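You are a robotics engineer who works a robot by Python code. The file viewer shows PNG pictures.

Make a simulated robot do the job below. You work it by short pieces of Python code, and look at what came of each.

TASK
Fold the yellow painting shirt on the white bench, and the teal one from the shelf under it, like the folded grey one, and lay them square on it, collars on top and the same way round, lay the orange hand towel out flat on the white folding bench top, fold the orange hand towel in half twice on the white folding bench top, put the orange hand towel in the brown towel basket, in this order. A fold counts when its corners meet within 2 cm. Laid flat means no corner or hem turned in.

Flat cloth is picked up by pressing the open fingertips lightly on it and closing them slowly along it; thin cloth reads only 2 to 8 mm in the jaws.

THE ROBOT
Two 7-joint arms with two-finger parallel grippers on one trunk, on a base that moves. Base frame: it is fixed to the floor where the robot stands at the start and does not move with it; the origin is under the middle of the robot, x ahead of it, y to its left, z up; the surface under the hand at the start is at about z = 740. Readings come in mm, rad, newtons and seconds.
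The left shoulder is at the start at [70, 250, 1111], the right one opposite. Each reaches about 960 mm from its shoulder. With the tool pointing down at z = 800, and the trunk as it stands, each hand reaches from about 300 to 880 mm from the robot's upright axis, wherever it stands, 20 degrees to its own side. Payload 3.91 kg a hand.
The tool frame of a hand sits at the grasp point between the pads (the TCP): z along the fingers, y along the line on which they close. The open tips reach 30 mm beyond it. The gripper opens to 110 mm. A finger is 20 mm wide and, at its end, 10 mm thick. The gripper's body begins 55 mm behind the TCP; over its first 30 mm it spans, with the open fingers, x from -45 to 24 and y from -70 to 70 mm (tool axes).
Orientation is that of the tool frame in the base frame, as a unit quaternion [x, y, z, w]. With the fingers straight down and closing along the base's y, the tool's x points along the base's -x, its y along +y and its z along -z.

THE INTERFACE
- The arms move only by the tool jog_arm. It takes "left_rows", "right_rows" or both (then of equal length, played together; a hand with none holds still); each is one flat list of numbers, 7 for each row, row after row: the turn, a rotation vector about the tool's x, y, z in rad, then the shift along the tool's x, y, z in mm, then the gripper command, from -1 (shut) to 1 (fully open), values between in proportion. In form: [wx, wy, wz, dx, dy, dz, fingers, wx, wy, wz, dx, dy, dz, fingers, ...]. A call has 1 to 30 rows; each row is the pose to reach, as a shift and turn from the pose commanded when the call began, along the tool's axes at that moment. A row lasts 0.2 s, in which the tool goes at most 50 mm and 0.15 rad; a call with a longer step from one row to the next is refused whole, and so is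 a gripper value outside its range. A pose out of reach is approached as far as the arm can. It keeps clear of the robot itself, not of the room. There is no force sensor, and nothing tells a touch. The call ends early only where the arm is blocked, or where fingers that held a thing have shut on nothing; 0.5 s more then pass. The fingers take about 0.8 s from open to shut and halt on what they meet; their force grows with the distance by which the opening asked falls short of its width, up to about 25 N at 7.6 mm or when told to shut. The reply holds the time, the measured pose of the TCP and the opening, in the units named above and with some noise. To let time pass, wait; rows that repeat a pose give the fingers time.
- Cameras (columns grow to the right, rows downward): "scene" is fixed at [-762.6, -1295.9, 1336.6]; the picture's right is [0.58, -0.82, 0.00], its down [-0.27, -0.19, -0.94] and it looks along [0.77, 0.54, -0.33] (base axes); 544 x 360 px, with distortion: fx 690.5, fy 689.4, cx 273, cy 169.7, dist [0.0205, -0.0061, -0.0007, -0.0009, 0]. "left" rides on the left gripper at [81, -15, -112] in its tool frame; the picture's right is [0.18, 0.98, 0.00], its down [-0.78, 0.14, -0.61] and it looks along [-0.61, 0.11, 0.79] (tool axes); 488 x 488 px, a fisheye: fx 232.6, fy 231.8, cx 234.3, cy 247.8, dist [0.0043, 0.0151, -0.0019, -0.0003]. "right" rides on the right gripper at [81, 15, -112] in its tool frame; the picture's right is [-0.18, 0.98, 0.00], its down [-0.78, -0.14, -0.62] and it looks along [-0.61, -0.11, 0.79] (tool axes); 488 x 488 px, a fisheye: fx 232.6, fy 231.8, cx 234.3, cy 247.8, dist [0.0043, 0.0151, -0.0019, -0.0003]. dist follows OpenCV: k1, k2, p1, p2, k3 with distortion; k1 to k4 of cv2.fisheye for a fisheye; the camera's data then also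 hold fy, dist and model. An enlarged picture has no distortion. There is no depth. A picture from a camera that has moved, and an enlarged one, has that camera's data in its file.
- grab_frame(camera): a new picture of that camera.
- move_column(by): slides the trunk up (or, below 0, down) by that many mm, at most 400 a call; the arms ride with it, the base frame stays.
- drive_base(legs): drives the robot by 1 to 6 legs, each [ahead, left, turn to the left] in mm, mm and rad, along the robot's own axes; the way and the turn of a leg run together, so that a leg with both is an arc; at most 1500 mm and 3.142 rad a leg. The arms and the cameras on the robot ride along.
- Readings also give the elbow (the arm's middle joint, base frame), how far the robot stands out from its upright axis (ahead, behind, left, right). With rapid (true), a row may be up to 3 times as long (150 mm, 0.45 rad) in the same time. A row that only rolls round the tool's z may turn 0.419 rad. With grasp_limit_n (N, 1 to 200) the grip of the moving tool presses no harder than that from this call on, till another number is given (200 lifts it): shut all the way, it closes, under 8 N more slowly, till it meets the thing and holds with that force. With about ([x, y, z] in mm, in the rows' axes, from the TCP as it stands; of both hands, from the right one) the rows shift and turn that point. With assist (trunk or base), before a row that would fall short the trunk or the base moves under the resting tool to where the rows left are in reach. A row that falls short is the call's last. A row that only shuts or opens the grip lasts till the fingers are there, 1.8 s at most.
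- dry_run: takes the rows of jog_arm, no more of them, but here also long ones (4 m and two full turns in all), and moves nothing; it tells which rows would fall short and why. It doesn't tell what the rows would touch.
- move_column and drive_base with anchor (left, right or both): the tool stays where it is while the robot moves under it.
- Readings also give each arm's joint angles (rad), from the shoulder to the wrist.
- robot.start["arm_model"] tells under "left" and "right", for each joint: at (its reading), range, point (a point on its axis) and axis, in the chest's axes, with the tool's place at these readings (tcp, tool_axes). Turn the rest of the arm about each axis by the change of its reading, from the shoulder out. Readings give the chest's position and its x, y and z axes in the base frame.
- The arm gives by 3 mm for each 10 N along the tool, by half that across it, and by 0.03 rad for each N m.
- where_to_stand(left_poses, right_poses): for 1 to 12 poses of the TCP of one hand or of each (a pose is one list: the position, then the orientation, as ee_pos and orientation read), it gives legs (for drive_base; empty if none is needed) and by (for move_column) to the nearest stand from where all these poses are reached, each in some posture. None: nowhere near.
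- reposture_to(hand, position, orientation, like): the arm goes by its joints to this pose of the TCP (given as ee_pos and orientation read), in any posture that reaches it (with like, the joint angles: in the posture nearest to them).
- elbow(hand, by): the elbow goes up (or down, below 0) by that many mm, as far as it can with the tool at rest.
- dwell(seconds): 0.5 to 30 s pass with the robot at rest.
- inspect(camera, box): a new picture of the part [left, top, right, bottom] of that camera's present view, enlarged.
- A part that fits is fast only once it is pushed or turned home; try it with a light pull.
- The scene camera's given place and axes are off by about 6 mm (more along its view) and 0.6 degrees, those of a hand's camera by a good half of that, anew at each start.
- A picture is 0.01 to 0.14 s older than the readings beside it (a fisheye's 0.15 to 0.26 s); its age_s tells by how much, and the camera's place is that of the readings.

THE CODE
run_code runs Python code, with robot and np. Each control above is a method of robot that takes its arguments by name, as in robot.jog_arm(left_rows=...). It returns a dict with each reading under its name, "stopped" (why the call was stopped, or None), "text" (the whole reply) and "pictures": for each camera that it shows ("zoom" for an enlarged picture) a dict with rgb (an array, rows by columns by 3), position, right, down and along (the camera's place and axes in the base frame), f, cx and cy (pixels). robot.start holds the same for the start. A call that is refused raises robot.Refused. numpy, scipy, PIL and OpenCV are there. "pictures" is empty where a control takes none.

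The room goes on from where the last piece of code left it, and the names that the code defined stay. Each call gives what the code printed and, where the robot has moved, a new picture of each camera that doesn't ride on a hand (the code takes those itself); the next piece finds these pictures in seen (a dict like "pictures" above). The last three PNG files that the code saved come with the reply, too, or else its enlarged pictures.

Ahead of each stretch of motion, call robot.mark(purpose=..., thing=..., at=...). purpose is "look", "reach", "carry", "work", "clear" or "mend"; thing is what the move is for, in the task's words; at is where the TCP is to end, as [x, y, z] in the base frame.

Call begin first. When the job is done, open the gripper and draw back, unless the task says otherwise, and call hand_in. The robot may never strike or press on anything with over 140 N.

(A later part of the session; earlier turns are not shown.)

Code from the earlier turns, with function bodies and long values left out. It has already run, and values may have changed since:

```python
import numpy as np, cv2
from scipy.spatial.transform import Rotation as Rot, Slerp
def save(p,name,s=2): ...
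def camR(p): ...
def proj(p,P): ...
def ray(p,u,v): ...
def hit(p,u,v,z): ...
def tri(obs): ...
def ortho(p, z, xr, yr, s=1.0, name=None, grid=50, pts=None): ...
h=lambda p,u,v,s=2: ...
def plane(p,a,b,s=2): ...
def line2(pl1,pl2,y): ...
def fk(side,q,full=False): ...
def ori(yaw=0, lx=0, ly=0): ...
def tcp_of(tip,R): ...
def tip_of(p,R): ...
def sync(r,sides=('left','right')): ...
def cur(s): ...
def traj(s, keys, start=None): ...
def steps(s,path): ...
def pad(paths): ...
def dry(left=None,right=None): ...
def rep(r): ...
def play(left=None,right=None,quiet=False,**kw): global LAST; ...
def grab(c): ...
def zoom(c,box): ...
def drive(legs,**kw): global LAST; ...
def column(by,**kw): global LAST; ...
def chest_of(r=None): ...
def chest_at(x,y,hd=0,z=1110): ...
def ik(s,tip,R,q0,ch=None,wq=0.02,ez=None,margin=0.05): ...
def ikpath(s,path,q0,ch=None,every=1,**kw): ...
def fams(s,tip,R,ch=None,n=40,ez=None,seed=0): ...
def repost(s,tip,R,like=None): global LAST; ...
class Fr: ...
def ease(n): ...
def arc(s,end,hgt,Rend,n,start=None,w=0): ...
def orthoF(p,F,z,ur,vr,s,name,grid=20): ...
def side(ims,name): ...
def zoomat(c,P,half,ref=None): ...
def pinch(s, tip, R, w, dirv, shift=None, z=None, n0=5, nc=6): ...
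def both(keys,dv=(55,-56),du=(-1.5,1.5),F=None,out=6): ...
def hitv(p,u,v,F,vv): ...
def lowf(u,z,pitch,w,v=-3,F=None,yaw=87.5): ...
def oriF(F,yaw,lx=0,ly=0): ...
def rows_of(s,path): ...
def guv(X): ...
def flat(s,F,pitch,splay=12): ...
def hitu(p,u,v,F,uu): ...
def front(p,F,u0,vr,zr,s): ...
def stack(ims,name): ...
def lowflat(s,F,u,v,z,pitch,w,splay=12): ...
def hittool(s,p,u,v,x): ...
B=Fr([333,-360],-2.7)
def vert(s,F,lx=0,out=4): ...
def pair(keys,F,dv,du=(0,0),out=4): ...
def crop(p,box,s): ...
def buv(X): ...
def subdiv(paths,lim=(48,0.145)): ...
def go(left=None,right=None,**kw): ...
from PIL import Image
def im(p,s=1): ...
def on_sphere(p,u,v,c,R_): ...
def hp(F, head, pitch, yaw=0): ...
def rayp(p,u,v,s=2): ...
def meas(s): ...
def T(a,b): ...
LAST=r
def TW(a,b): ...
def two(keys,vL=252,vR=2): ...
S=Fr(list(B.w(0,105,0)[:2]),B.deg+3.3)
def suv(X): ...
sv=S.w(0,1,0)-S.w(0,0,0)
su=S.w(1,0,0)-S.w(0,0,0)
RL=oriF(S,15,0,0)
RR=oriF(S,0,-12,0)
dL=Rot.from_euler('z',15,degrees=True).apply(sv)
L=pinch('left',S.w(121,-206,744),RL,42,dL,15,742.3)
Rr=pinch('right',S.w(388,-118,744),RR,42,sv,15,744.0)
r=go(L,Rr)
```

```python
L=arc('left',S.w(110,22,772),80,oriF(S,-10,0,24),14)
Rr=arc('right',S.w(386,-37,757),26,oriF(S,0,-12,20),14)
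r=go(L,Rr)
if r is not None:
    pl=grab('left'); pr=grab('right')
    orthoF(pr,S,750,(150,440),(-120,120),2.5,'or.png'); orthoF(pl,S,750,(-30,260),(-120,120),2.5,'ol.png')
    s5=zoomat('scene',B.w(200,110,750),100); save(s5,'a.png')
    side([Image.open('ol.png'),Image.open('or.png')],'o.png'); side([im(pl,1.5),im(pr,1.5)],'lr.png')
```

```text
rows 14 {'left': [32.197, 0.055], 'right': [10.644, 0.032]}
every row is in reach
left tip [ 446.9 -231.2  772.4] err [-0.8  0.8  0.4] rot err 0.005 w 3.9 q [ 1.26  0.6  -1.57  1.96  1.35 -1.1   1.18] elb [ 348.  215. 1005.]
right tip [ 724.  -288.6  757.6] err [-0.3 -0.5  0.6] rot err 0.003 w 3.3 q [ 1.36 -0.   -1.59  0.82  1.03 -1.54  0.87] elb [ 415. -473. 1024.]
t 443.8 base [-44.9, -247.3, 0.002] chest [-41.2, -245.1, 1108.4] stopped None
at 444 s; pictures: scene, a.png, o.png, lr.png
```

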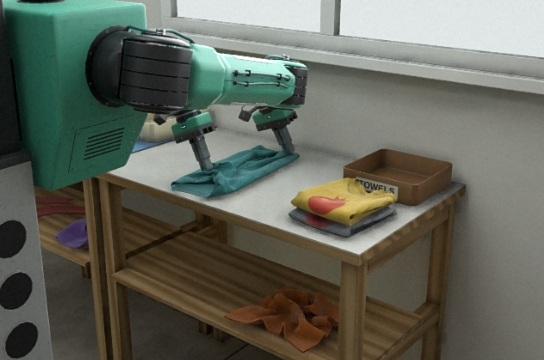

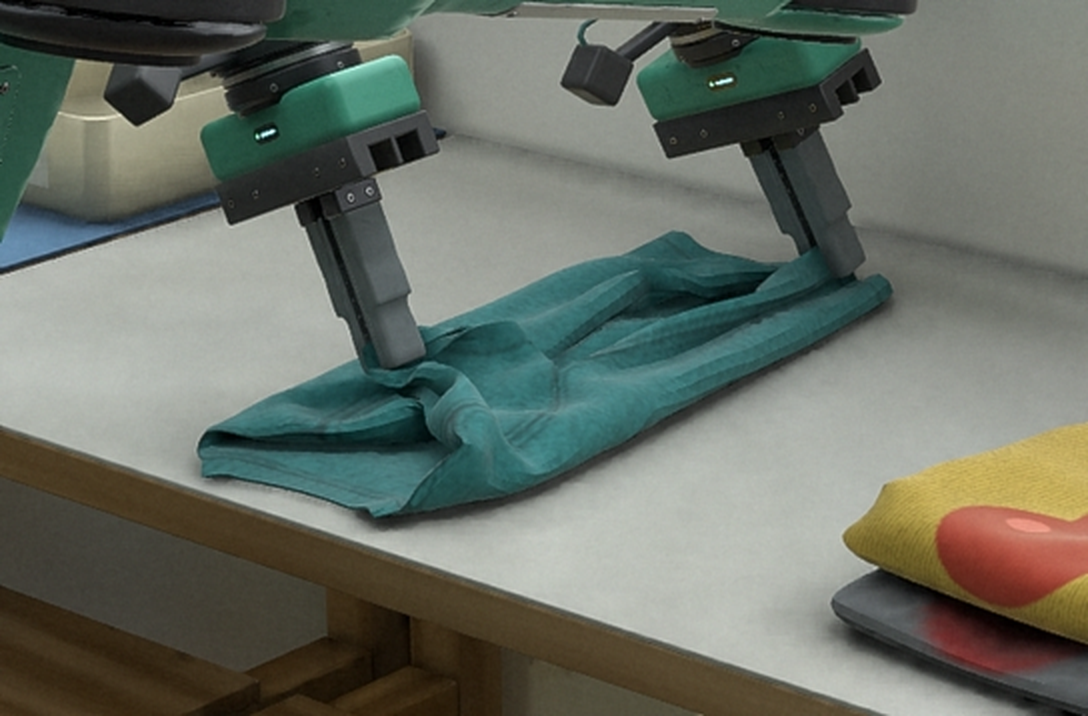

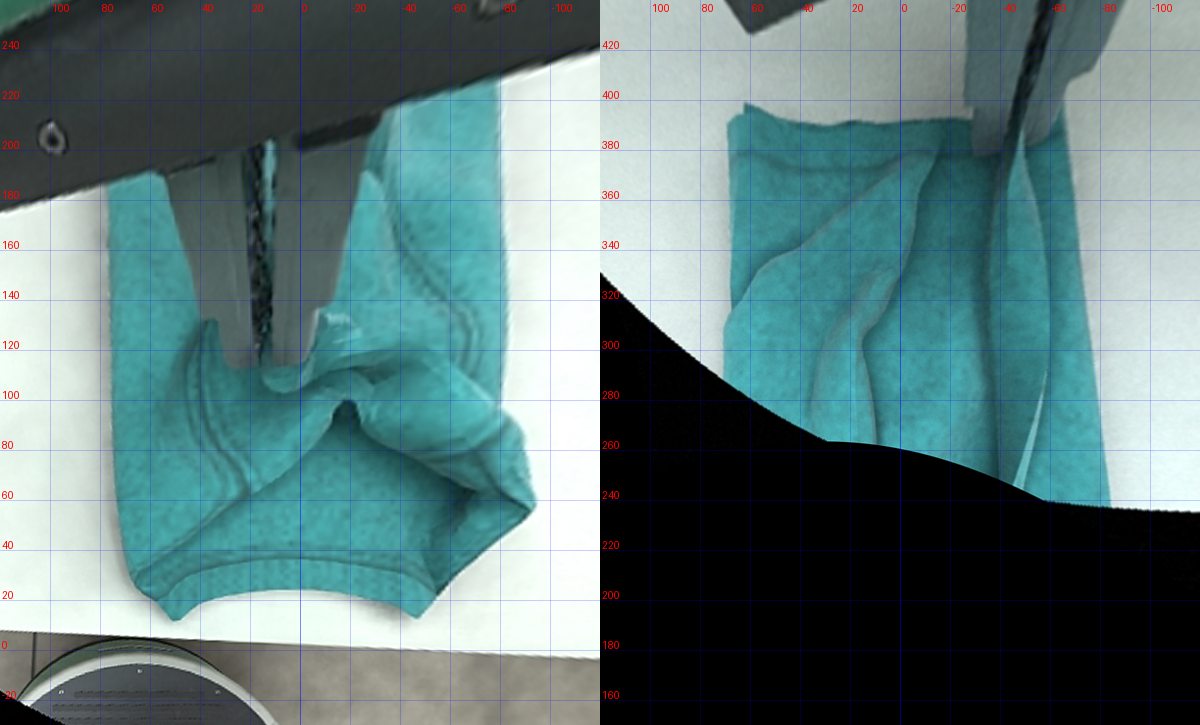

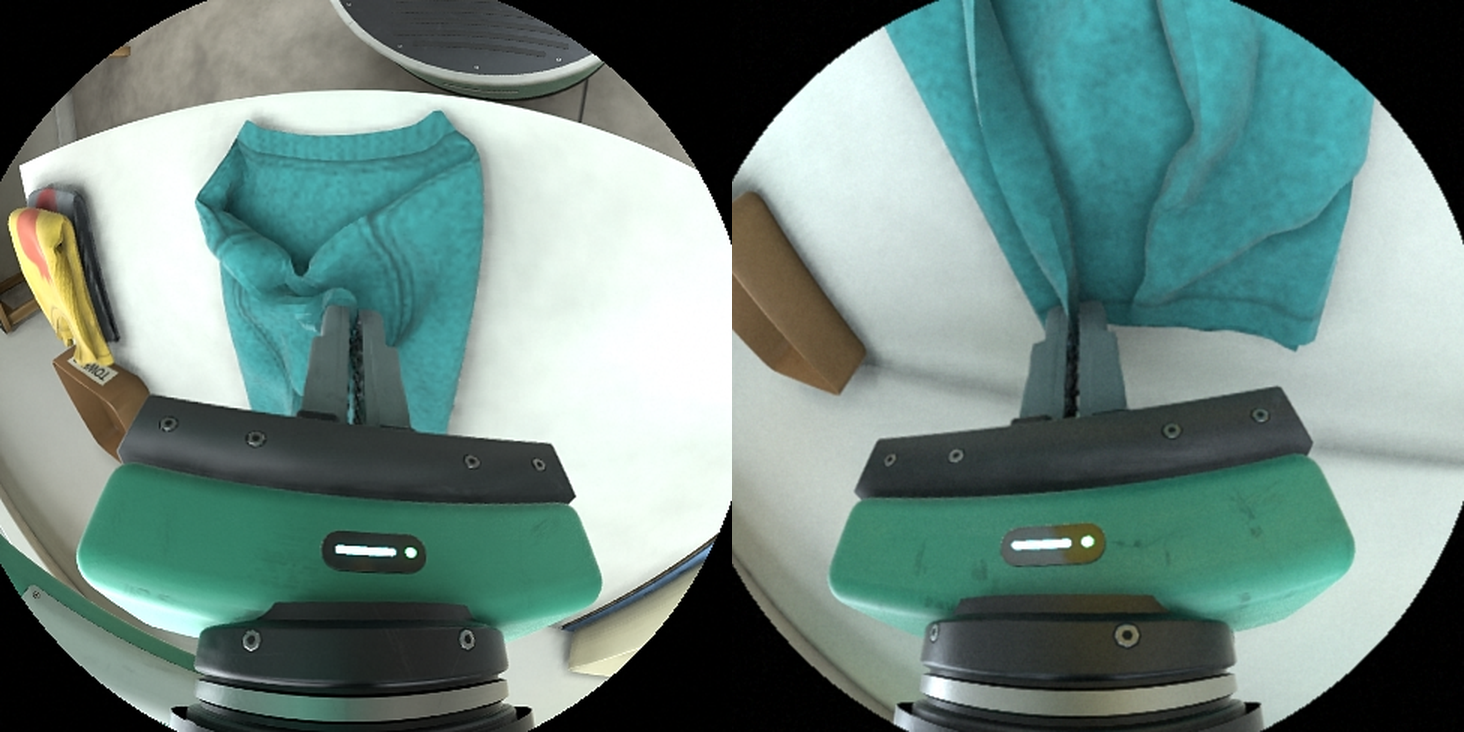

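```python
L=traj('left',[(4,S.w(106,28,768),None,0),(2,S.w(106,28,767),oriF(S,-5,0,12),24),(4,S.w(108,70,764),oriF(S,0,0,0),24),(3,S.w(108,82,810),None,30)])
Rr=traj('right',[(4,S.w(387,-60,760),oriF(S,0,-12,14),0),(2,S.w(387,-60,758),oriF(S,0,-12,8),22),(4,S.w(387,-22,754),oriF(S,0,-12,0),22),(3,S.w(380,-12,795),None,30)])
r=go([x for x in L[:4]],[x for x in Rr[:4]])
if r is not None:
    pr=grab('right'); orthoF(pr,S,750,(220,440),(-120,120),3,'o.png')
    s5=zoomat('scene',B.w(200,110,750),100); save(s5,'a.png')
```

```text
rows 4 {'left': [2.815, 0.0], 'right': [8.751, 0.026]}
every row is in reach
left tip [ 443.1 -225.8  768.1] err [-0.5  0.2  0.1] rot err 0.003 w 3.9 q [ 1.25  0.62 -1.57  1.97  1.34 -1.09  1.18] elb [ 344.  220. 1003.]
right tip [ 725.1 -311.7  760.4] err [-0.5 -0.6  0.4] rot err 0.004 w 3.3 q [ 1.36  0.11 -1.56  0.94  1.08 -1.48  0.87] elb [ 416. -519. 1025.]
t 445.0 base [-44.9, -247.3, 0.002] chest [-41.2, -245.0, 1108.4] stopped None
at 445 s; pictures: scene, o.png, a.png
```

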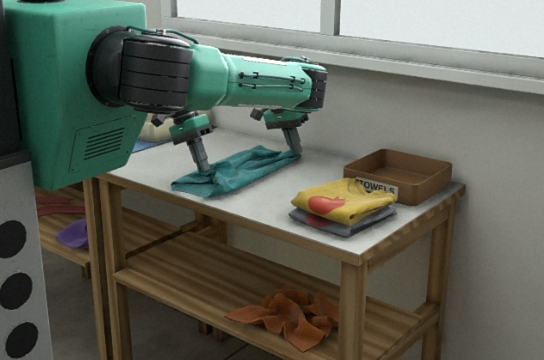

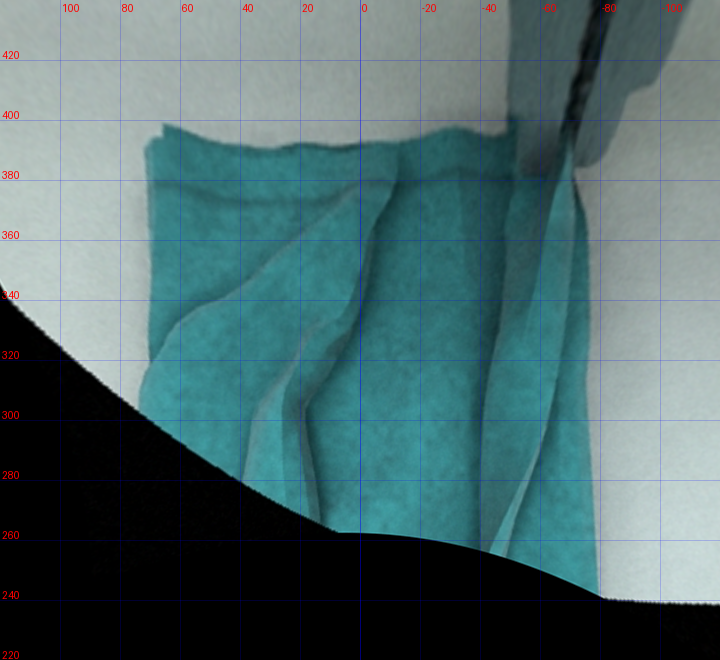

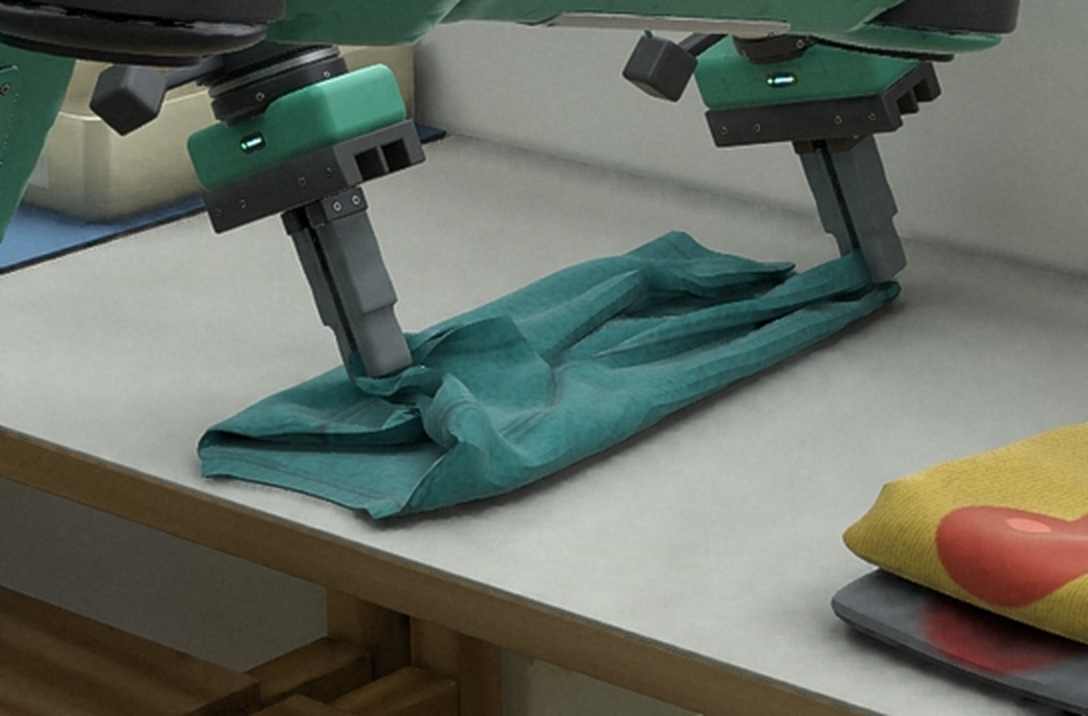

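```python
r=go(L[4:],Rr[4:])
if r is not None:
    pl=grab('left'); pr=grab('right')
    orthoF(pr,S,750,(150,440),(-120,120),2.5,'or.png'); orthoF(pl,S,750,(-30,260),(-120,120),2.5,'ol.png')
    s5=zoomat('scene',B.w(200,110,750),90); save(s5,'a.png')
    side([Image.open('ol.png'),Image.open('or.png')],'o.png'); side([im(pl,1.5),im(pr,1.5)],'lr.png')
```

```text
rows 9 {'left': [22.604, 0.113], 'right': [20.369, 0.052]}
every row is in reach
left tip [ 444.5 -171.1  810.6] err [-0.6  0.9  0.6] rot err 0.008 w 30.0 q [ 1.45  0.54 -1.64  1.98  1.42 -1.49  1.46] elb [ 374.  193. 1065.]
right tip [ 717.8 -263.5  795.1] err [-0.2 -0.4  0.1] rot err 0.005 w 30.3 q [ 1.36  0.15 -1.44  1.03  1.18 -1.41  0.88] elb [ 415. -534. 1028.]
t 447.2 base [-44.9, -247.3, 0.002] chest [-41.0, -245.1, 1107.5] stopped None
at 447 s; pictures: scene, a.png, o.png, lr.png
```

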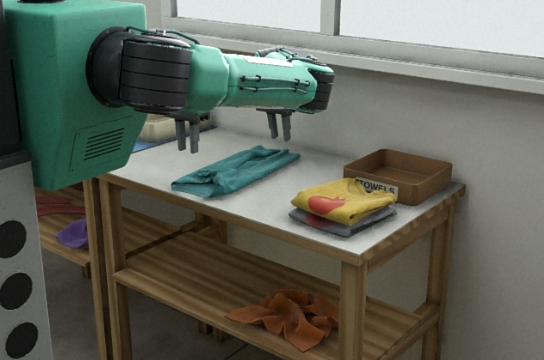

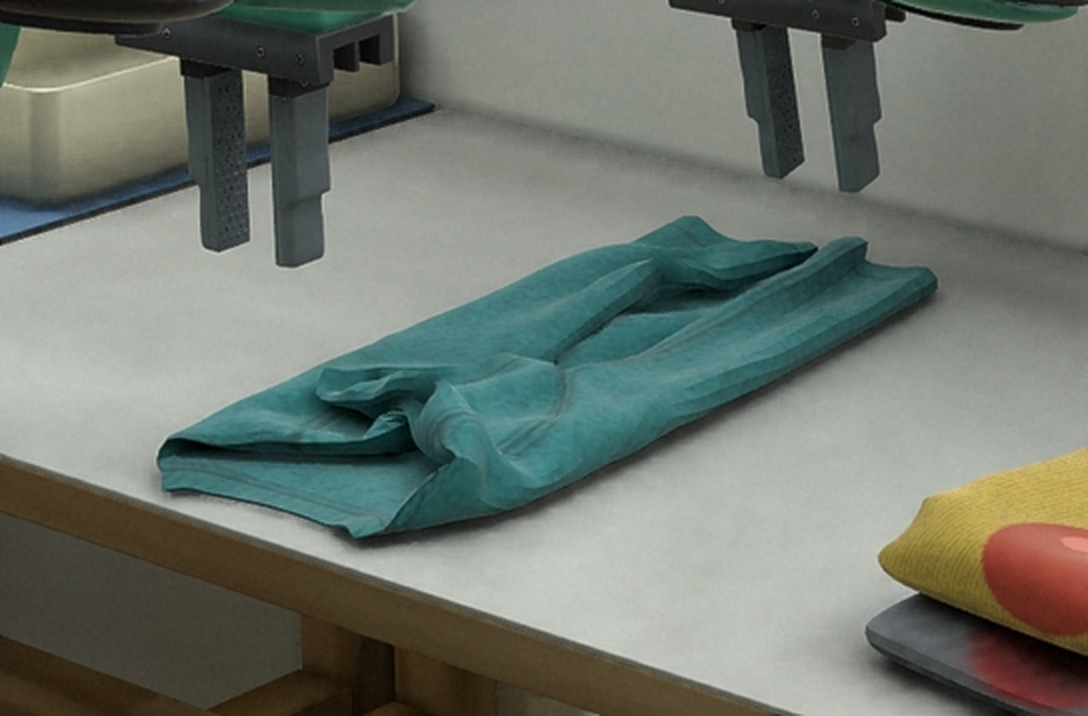

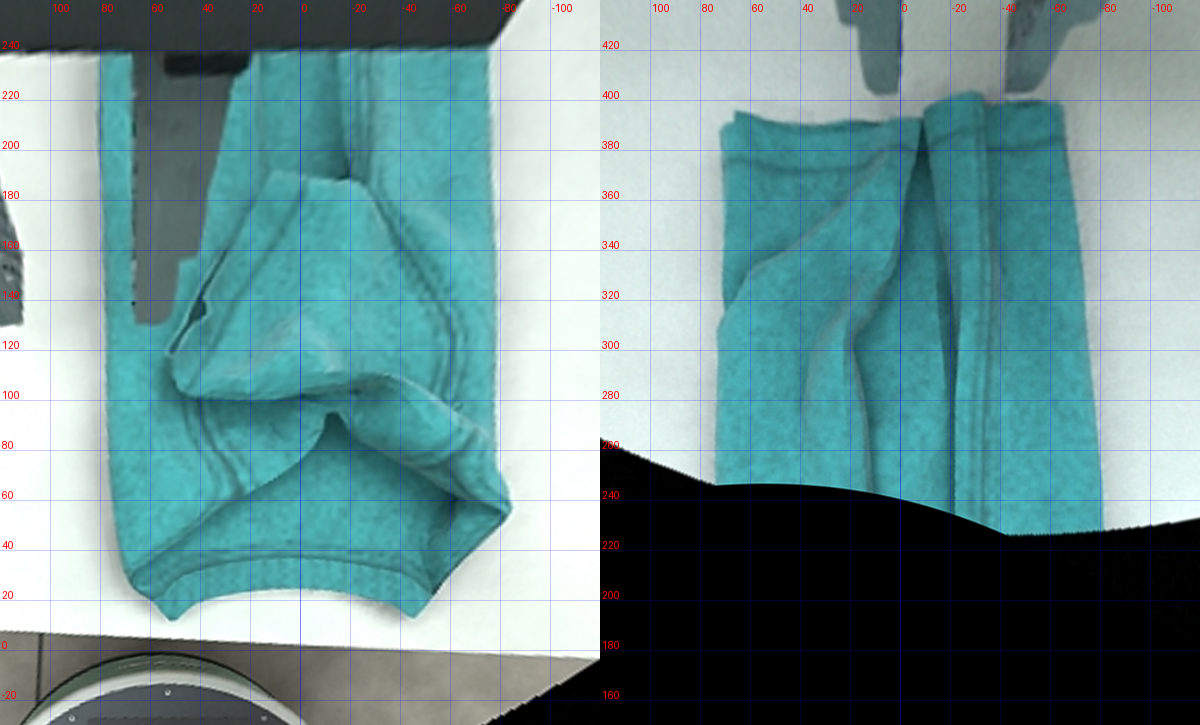

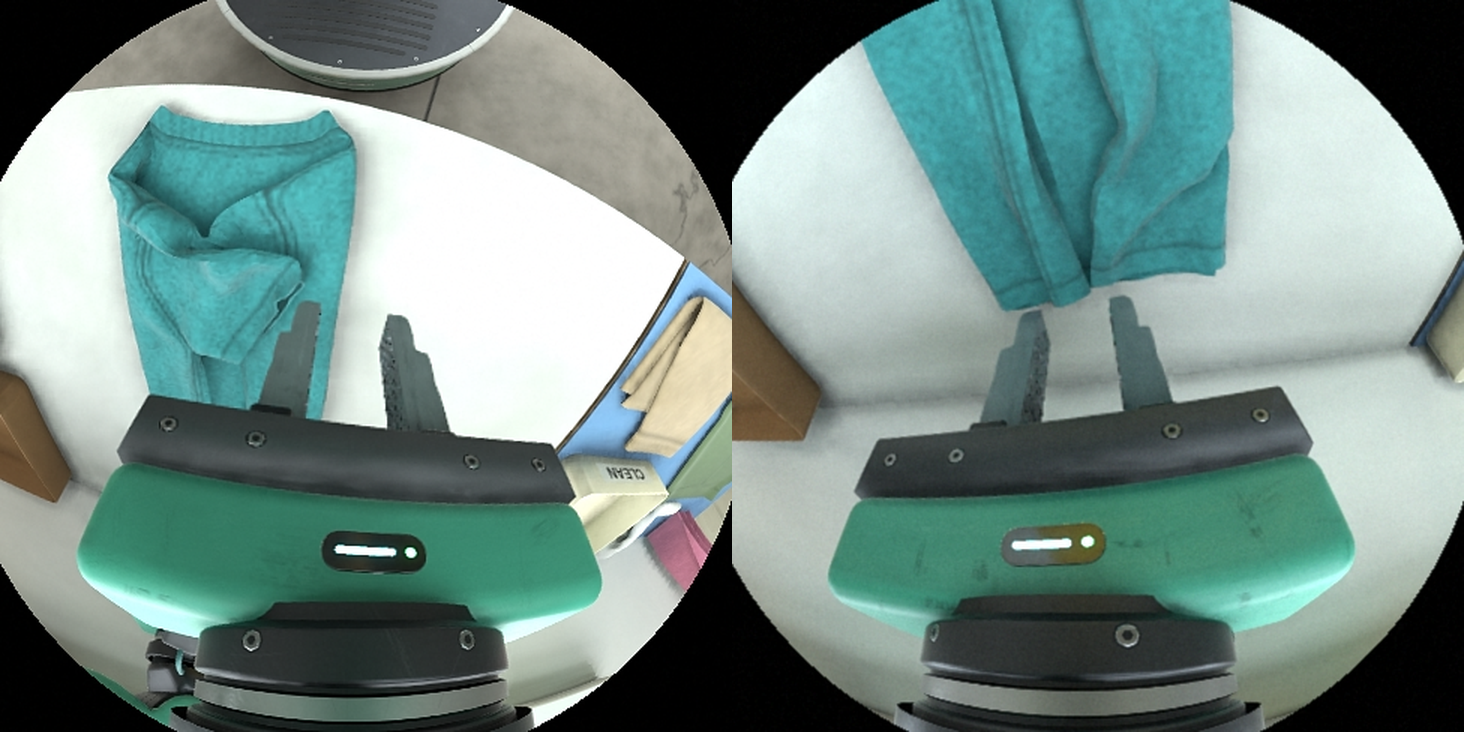

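```python
robot.mark(purpose='work',thing='teal shirt',at=list(map(float,S.w(60,0,785).round())))
R0_=oriF(S,0,0,0)
L=traj('left',[(4,S.w(135,3,800),R0_,96),(2,S.w(128,2,768),None,96),(5,S.w(62,2,760),None,96)])
Rr=traj('right',[(11,S.w(330,-60,810),vert('right',S,0,5),42)])
r=go(L,Rr)
if r is not None:
    pl=grab('left'); orthoF(pl,S,750,(-30,160),(-120,120),3,'o.png')
    s5=zoomat('scene',B.w(100,110,750),60); save(s5,'a.png')
```

```text
rows 11 {'left': [28.815, 0.0], 'right': [9.411, 0.143]}
every row is in reach
left tip [ 399.3 -252.2  760.6] err [-0.7  0.3  0.6] rot err 0.004 w 96.6 q [ 1.36  0.33 -1.7   1.94  1.31 -1.47  1.65] elb [ 399.  116. 1027.]
right tip [ 667.7 -311.   810.4] err [-0.9  0.6  0.4] rot err 0.004 w 42.3 q [ 1.39  0.31 -1.46  1.17  1.45 -1.49 -0.73] elb [ 406. -596. 1042.]
t 450.5 base [-44.9, -247.3, 0.002] chest [-40.9, -245.9, 1108.1] stopped None
at 451 s; pictures: scene, o.png, a.png
```

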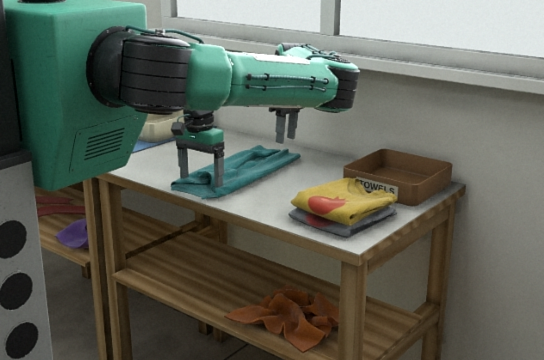

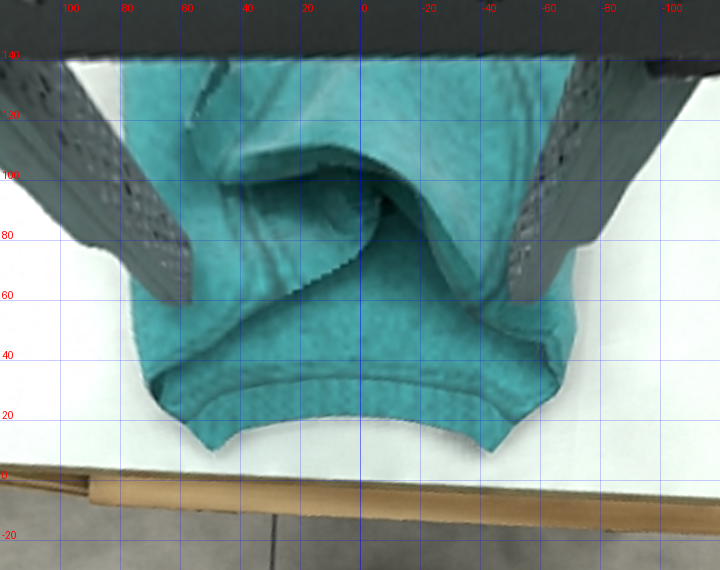

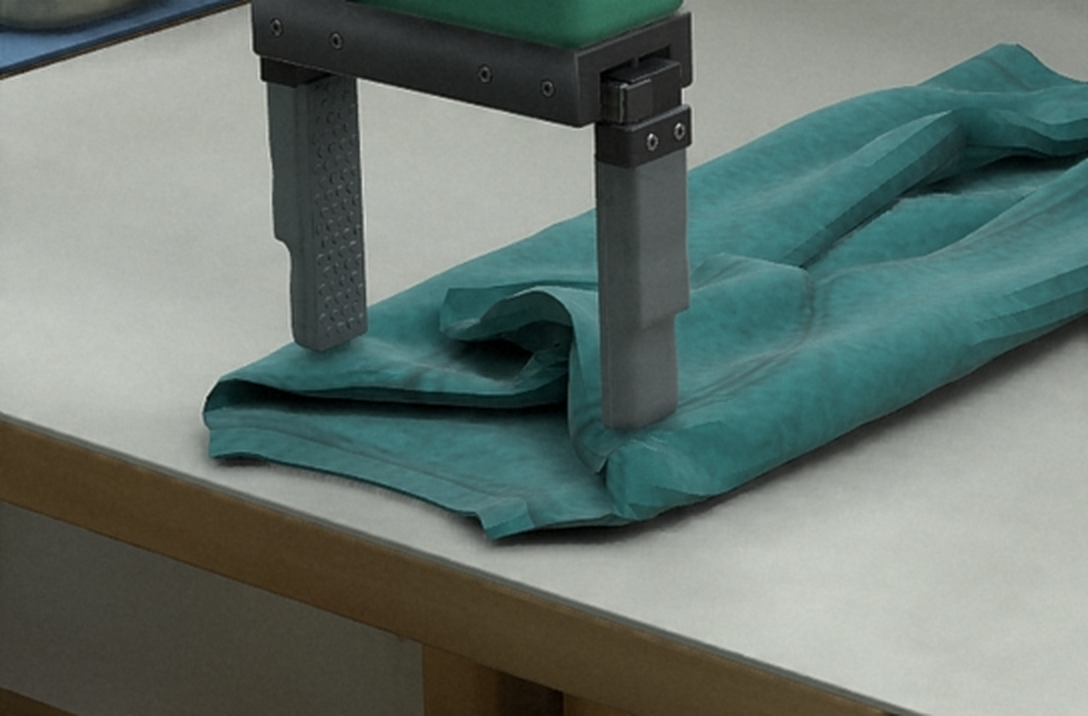

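```python
L=traj('left',[(2,S.w(63,2,745.5),None,96),(7,S.w(3,2,745.5),oriF(S,-4,0,0),96),(3,S.w(10,4,800),None,96),(7,S.w(200,60,850),oriF(S,-50,0,2),60),(5,S.w(318,52,795),vert('left',S,0,7),42)])
Rr=traj('right',[(12,None,None,42),(12,S.w(318,-44,795),vert('right',S,0,7),42)])
r=go(L,Rr)
if r is not None:
    pl=grab('left'); pr=grab('right')
    orthoF(pr,S,750,(160,380),(-120,20),3,'or.png'); orthoF(pl,S,750,(160,380),(-20,120),3,'ol.png')
    s5=zoomat('scene',B.w(140,110,750),90); save(s5,'a.png')
    side([Image.open('ol.png'),Image.open('or.png')],'o.png'); side([im(pl,1.5),im(pr,1.5)],'lr.png')
```

```text
rows 24 {'left': [36.987, 0.141], 'right': [3.047, 0.003]}
every row is in reach
left tip [ 655.3 -199.   795.5] err [-0.1  0.7  0.5] rot err 0.004 w 42.3 q [ 1.43  0.3  -1.58  1.2   1.54 -1.38 -0.67] elb [ 407.  105. 1055.]
right tip [ 655.8 -295.8  796. ] err [-0.6 -0.   1. ] rot err 0.003 w 42.3 q [ 1.36  0.31 -1.45  1.21  1.44 -1.45 -0.69] elb [ 404. -599. 1029.]
t 455.8 base [-44.9, -247.3, 0.002] chest [-40.5, -245.8, 1108.3] stopped None
at 456 s; pictures: scene, a.png, o.png, lr.png
```

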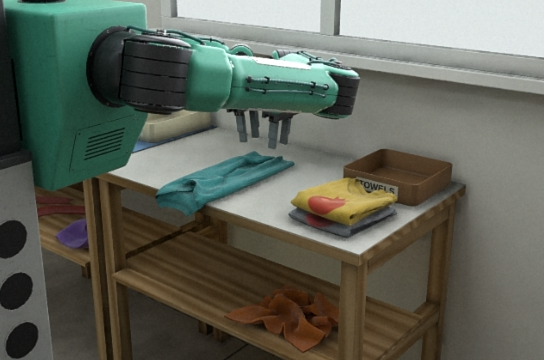

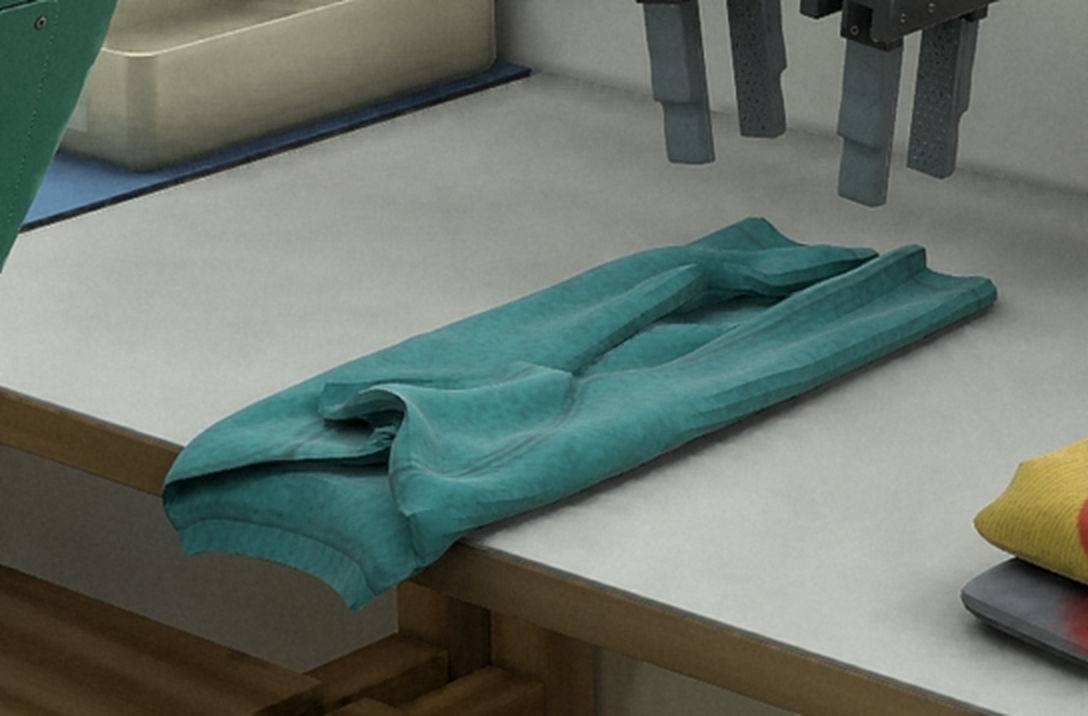

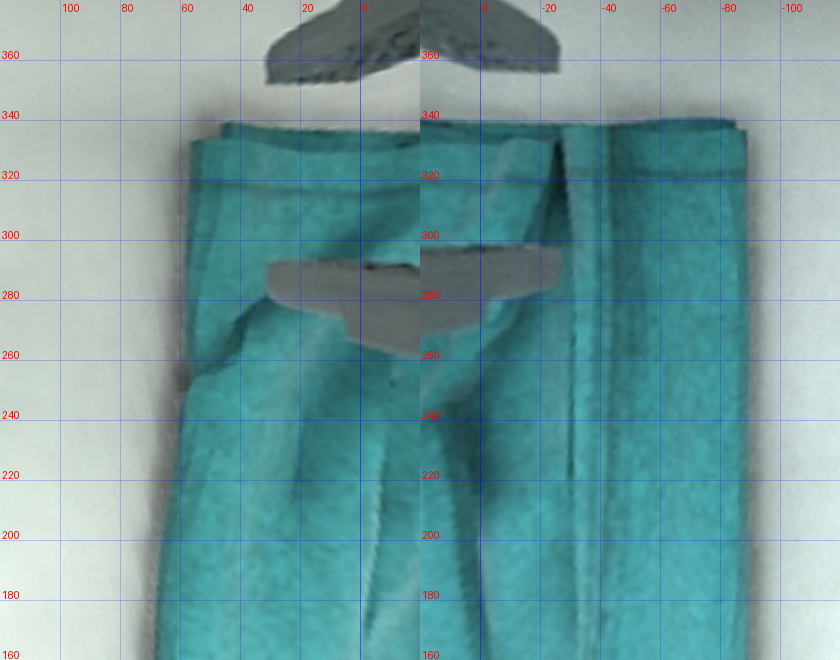

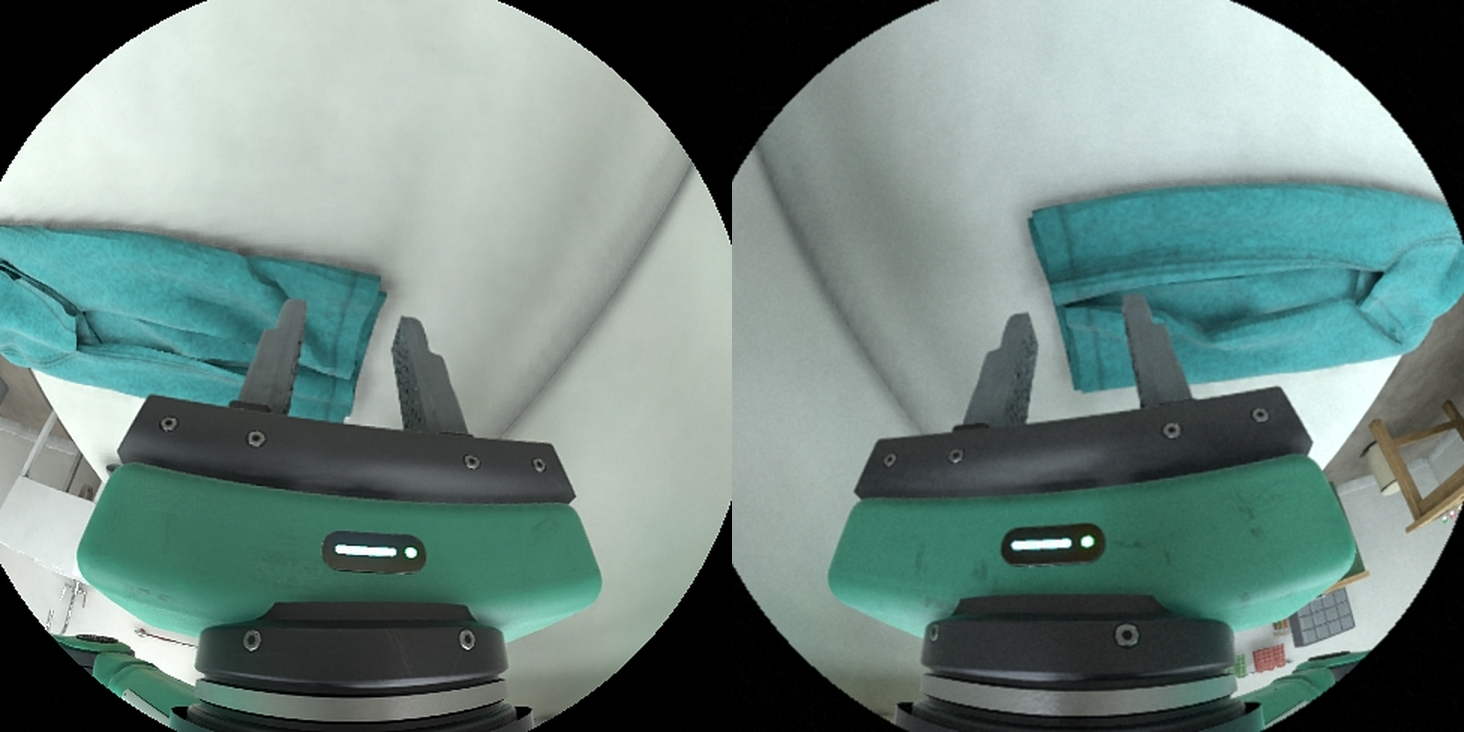

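```python
robot.mark(purpose='work',thing='teal shirt hem',at=list(map(float,S.w(-4,0,800).round())))
S2=Fr(list(S.w(0,0,0)[:2]),S.deg-2.0)
RL=vert('left',S2,3,5); RR=vert('right',S2,3,5)
L=pinch('left',S.w(323,38,744),RL,42,-su,15,743.0)
Rr=pinch('right',S.w(325,-69,744),RR,42,-su,15,743.0)
r=go(L,Rr)
if r is not None:
    zl7=zoomat('left',S.w(308,38,745),90); zr7=zoomat('right',S.w(310,-69,745),90); side([im(zl7,1.5),im(zr7,1.5)],'z.png')
```

```text
rows 13 {'left': [20.142, 0.024], 'right': [22.325, 0.023]}
every row is in reach
left tip [ 645.1 -213.8  746.9] err [-0.4  0.1  3.9] rot err 0.006 w 4.2 q [ 1.38  0.23 -1.62  1.11  1.54 -1.37 -0.72] elb [ 409.   78. 1032.]
right tip [ 649.5 -320.6  747.1] err [0.8 0.2 4.1] rot err 0.004 w 8.7 q [ 1.31  0.32 -1.49  1.17  1.44 -1.43 -0.71] elb [ 398. -603. 1010.]
t 463.7 base [-44.9, -247.3, 0.002] chest [-41.9, -245.9, 1108.1] stopped None
at 464 s; pictures: scene, z.png
```

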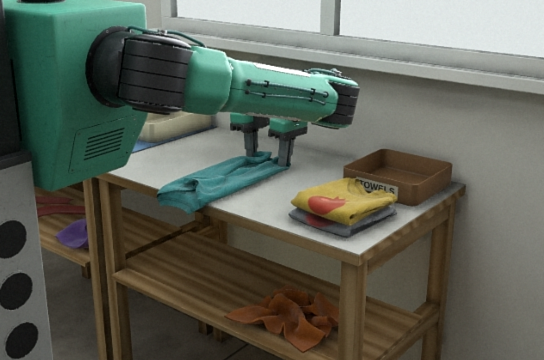

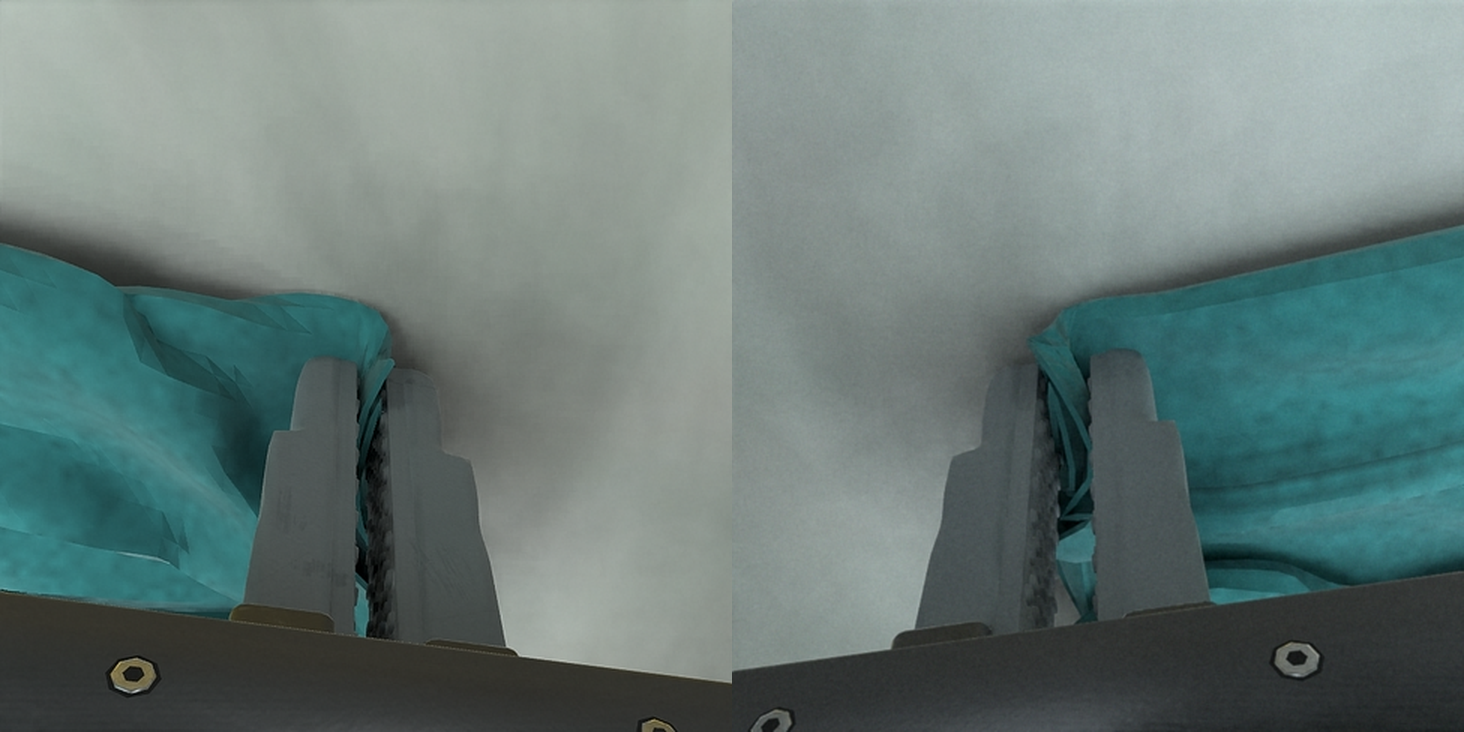

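```python
L=arc('left',S.w(2,54,772),115,vert('left',S2,-20,5),17)
Rr=arc('right',S.w(3,-53,772),115,vert('right',S2,-20,5),17)
o=ikpath('left',L,np.array(LAST['left_joint angles']),every=16)
r=go(L,Rr)
if r is not None:
    pl=grab('left'); pr=grab('right')
    zl7=zoomat('left',S.w(0,54,760),110); zr7=zoomat('right',S.w(0,-53,760),110)
    s5=zoomat('scene',B.w(60,110,750),65); save(s5,'a.png')
    orthoF(pr,S,752,(-70,200),(-110,20),3,'or.png'); orthoF(pl,S,752,(-70,200),(-20,110),3,'ol.png')
    side([Image.open('ol.png'),Image.open('or.png')],'o.png'); side([im(zl7,1.5),im(zr7,1.5)],'z.png'); save(s5,'a.png')
```

```text
0 [ 645. -214.  755.] [ 1.39  0.23 -1.62  1.12  1.53 -1.37 -0.71] e 0.0 0.000 elb [ 411.   79. 1035.] wr [ 654. -195.  974.]
16 [ 339. -201.  772.] [ 1.36  0.46 -1.84  2.36  0.82 -1.5   0.38] e 0.0 0.000 elb [ 382.  168. 1027.] wr [ 265. -180.  978.]
rows 17 {'left': [37.321, 0.03], 'right': [37.439, 0.03]}
every row is in reach
left tip [ 338.2 -200.3  772.3] err [-1.2  0.8  0.3] rot err 0.004 w 3.9 q [ 1.38  0.46 -1.85  2.38  0.82 -1.5   0.4 ] elb [ 381.  167. 1032.]
right tip [ 340.6 -307.4  773.3] err [-0.9  0.7  1.3] rot err 0.007 w 3.6 q [ 1.23  0.53 -1.71  2.39  0.78 -1.61  0.33] elb [ 358. -681.  988.]
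t 467.5 base [-44.9, -247.3, 0.002] chest [-42.2, -245.9, 1107.9] stopped None
at 468 s; pictures: scene, o.png, z.png, a.png
```

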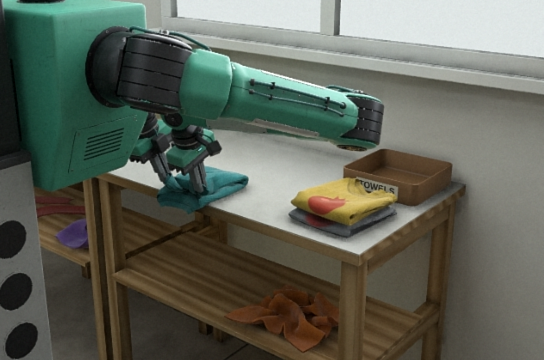

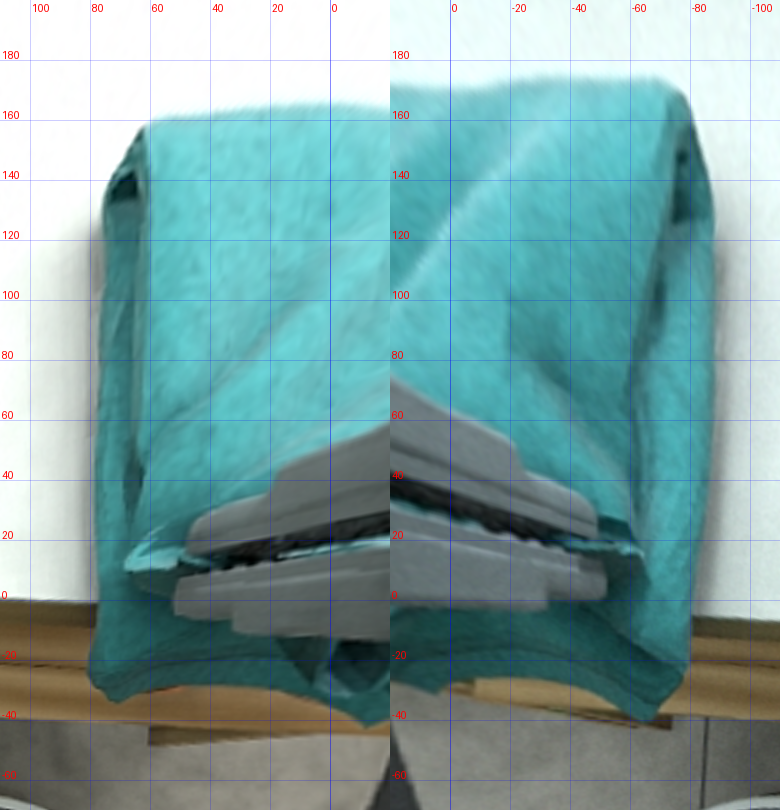

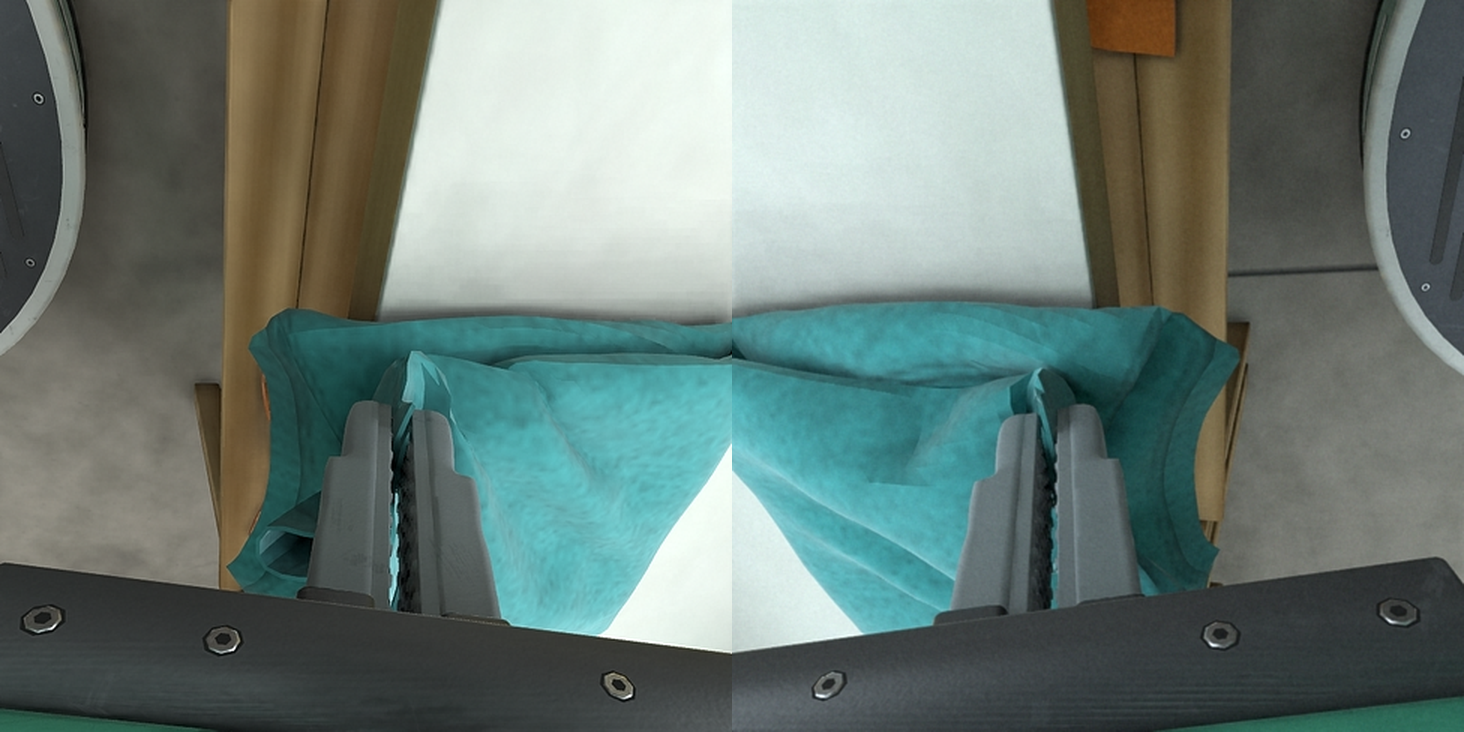

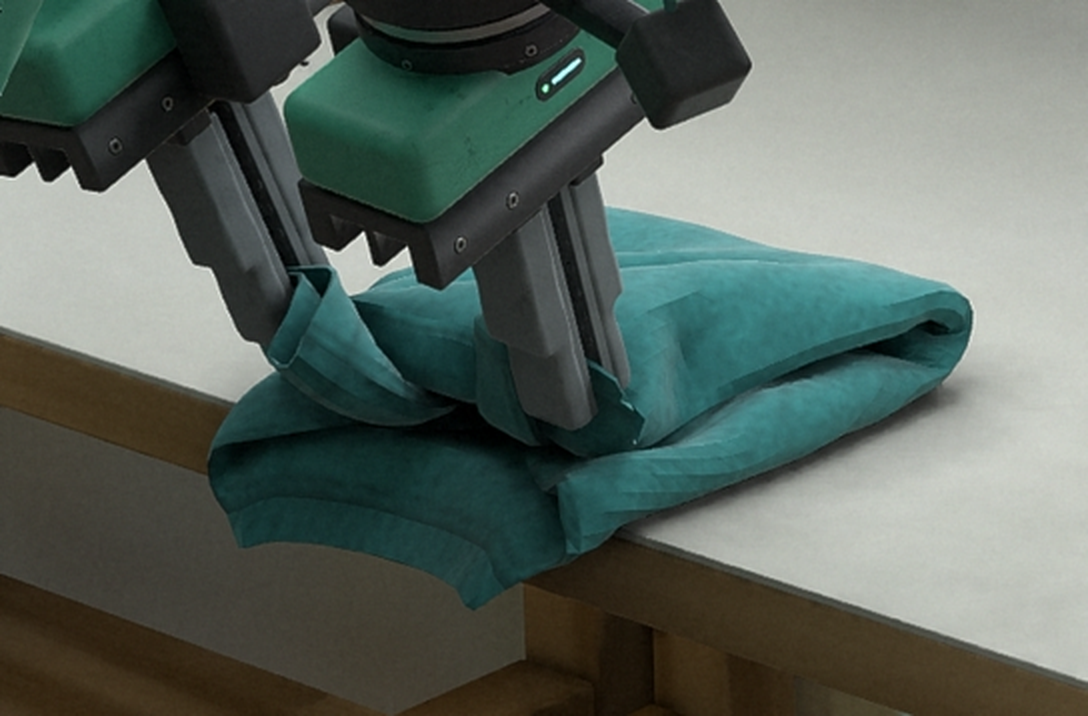

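```python
robot.mark(purpose='clear',thing='teal shirt hem',at=list(map(float,S.w(-45,0,810).round())))
L,Rr=pair([(2,0,769,-14,22),(5,-42,762,-4,22),(3,-50,800,0,40)],S,(55,-54),out=5)
o=ikpath('left',L,np.array(LAST['left_joint angles']),every=3)
r=go(L,Rr)
if r is not None:
    pl=grab('left'); pr=grab('right')
    s5=zoomat('scene',B.w(60,110,750),65)
    orthoF(pr,S,752,(-70,200),(-110,20),3,'or.png'); orthoF(pl,S,752,(-70,200),(-20,110),3,'ol.png')
    side([Image.open('ol.png'),Image.open('or.png')],'o.png'); side([im(pl,1.5),im(pr,1.5)],'lr.png'); save(s5,'a.png')
```

```text
0 [ 339. -201.  771.] [ 1.37  0.47 -1.83  2.34  0.89 -1.47  0.37] e 0.0 0.000 elb [ 381.  170. 1031.] wr [ 275. -181.  980.]
3 [ 323. -200.  765.] [ 1.36  0.48 -1.8   2.32  1.02 -1.44  0.34] e 0.0 0.000 elb [ 378.  174. 1027.] wr [ 285. -182.  981.]
6 [ 295. -201.  762.] [ 1.34  0.48 -1.79  2.33  1.1  -1.43  0.34] e 0.0 0.000 elb [ 377.  174. 1019.] wr [ 280. -182.  981.]
9 [ 287. -201.  800.] [ 1.39  0.49 -1.71  2.35  1.28 -1.45  0.32] e 0.0 0.000 elb [ 380.  177. 1040.] wr [ 287. -181. 1019.]
rows 10 {'left': [18.464, 0.054], 'right': [18.464, 0.056]}
every row is in reach
left tip [ 286.9 -200.1  800.3] err [-0.5  0.6  0.3] rot err 0.003 w 39.9 q [ 1.4   0.49 -1.71  2.36  1.27 -1.44  0.33] elb [ 379.  177. 1043.]
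right tip [ 288.3 -309.3  800.7] err [-0.2  0.4  0.7] rot err 0.001 w 39.9 q [ 1.27  0.56 -1.59  2.39  1.24 -1.55  0.24] elb [ 358. -692. 1004.]
t 470.9 base [-44.9, -247.3, 0.002] chest [-42.3, -245.9, 1108.2] stopped None
at 471 s; pictures: scene, o.png, lr.png, a.png
```

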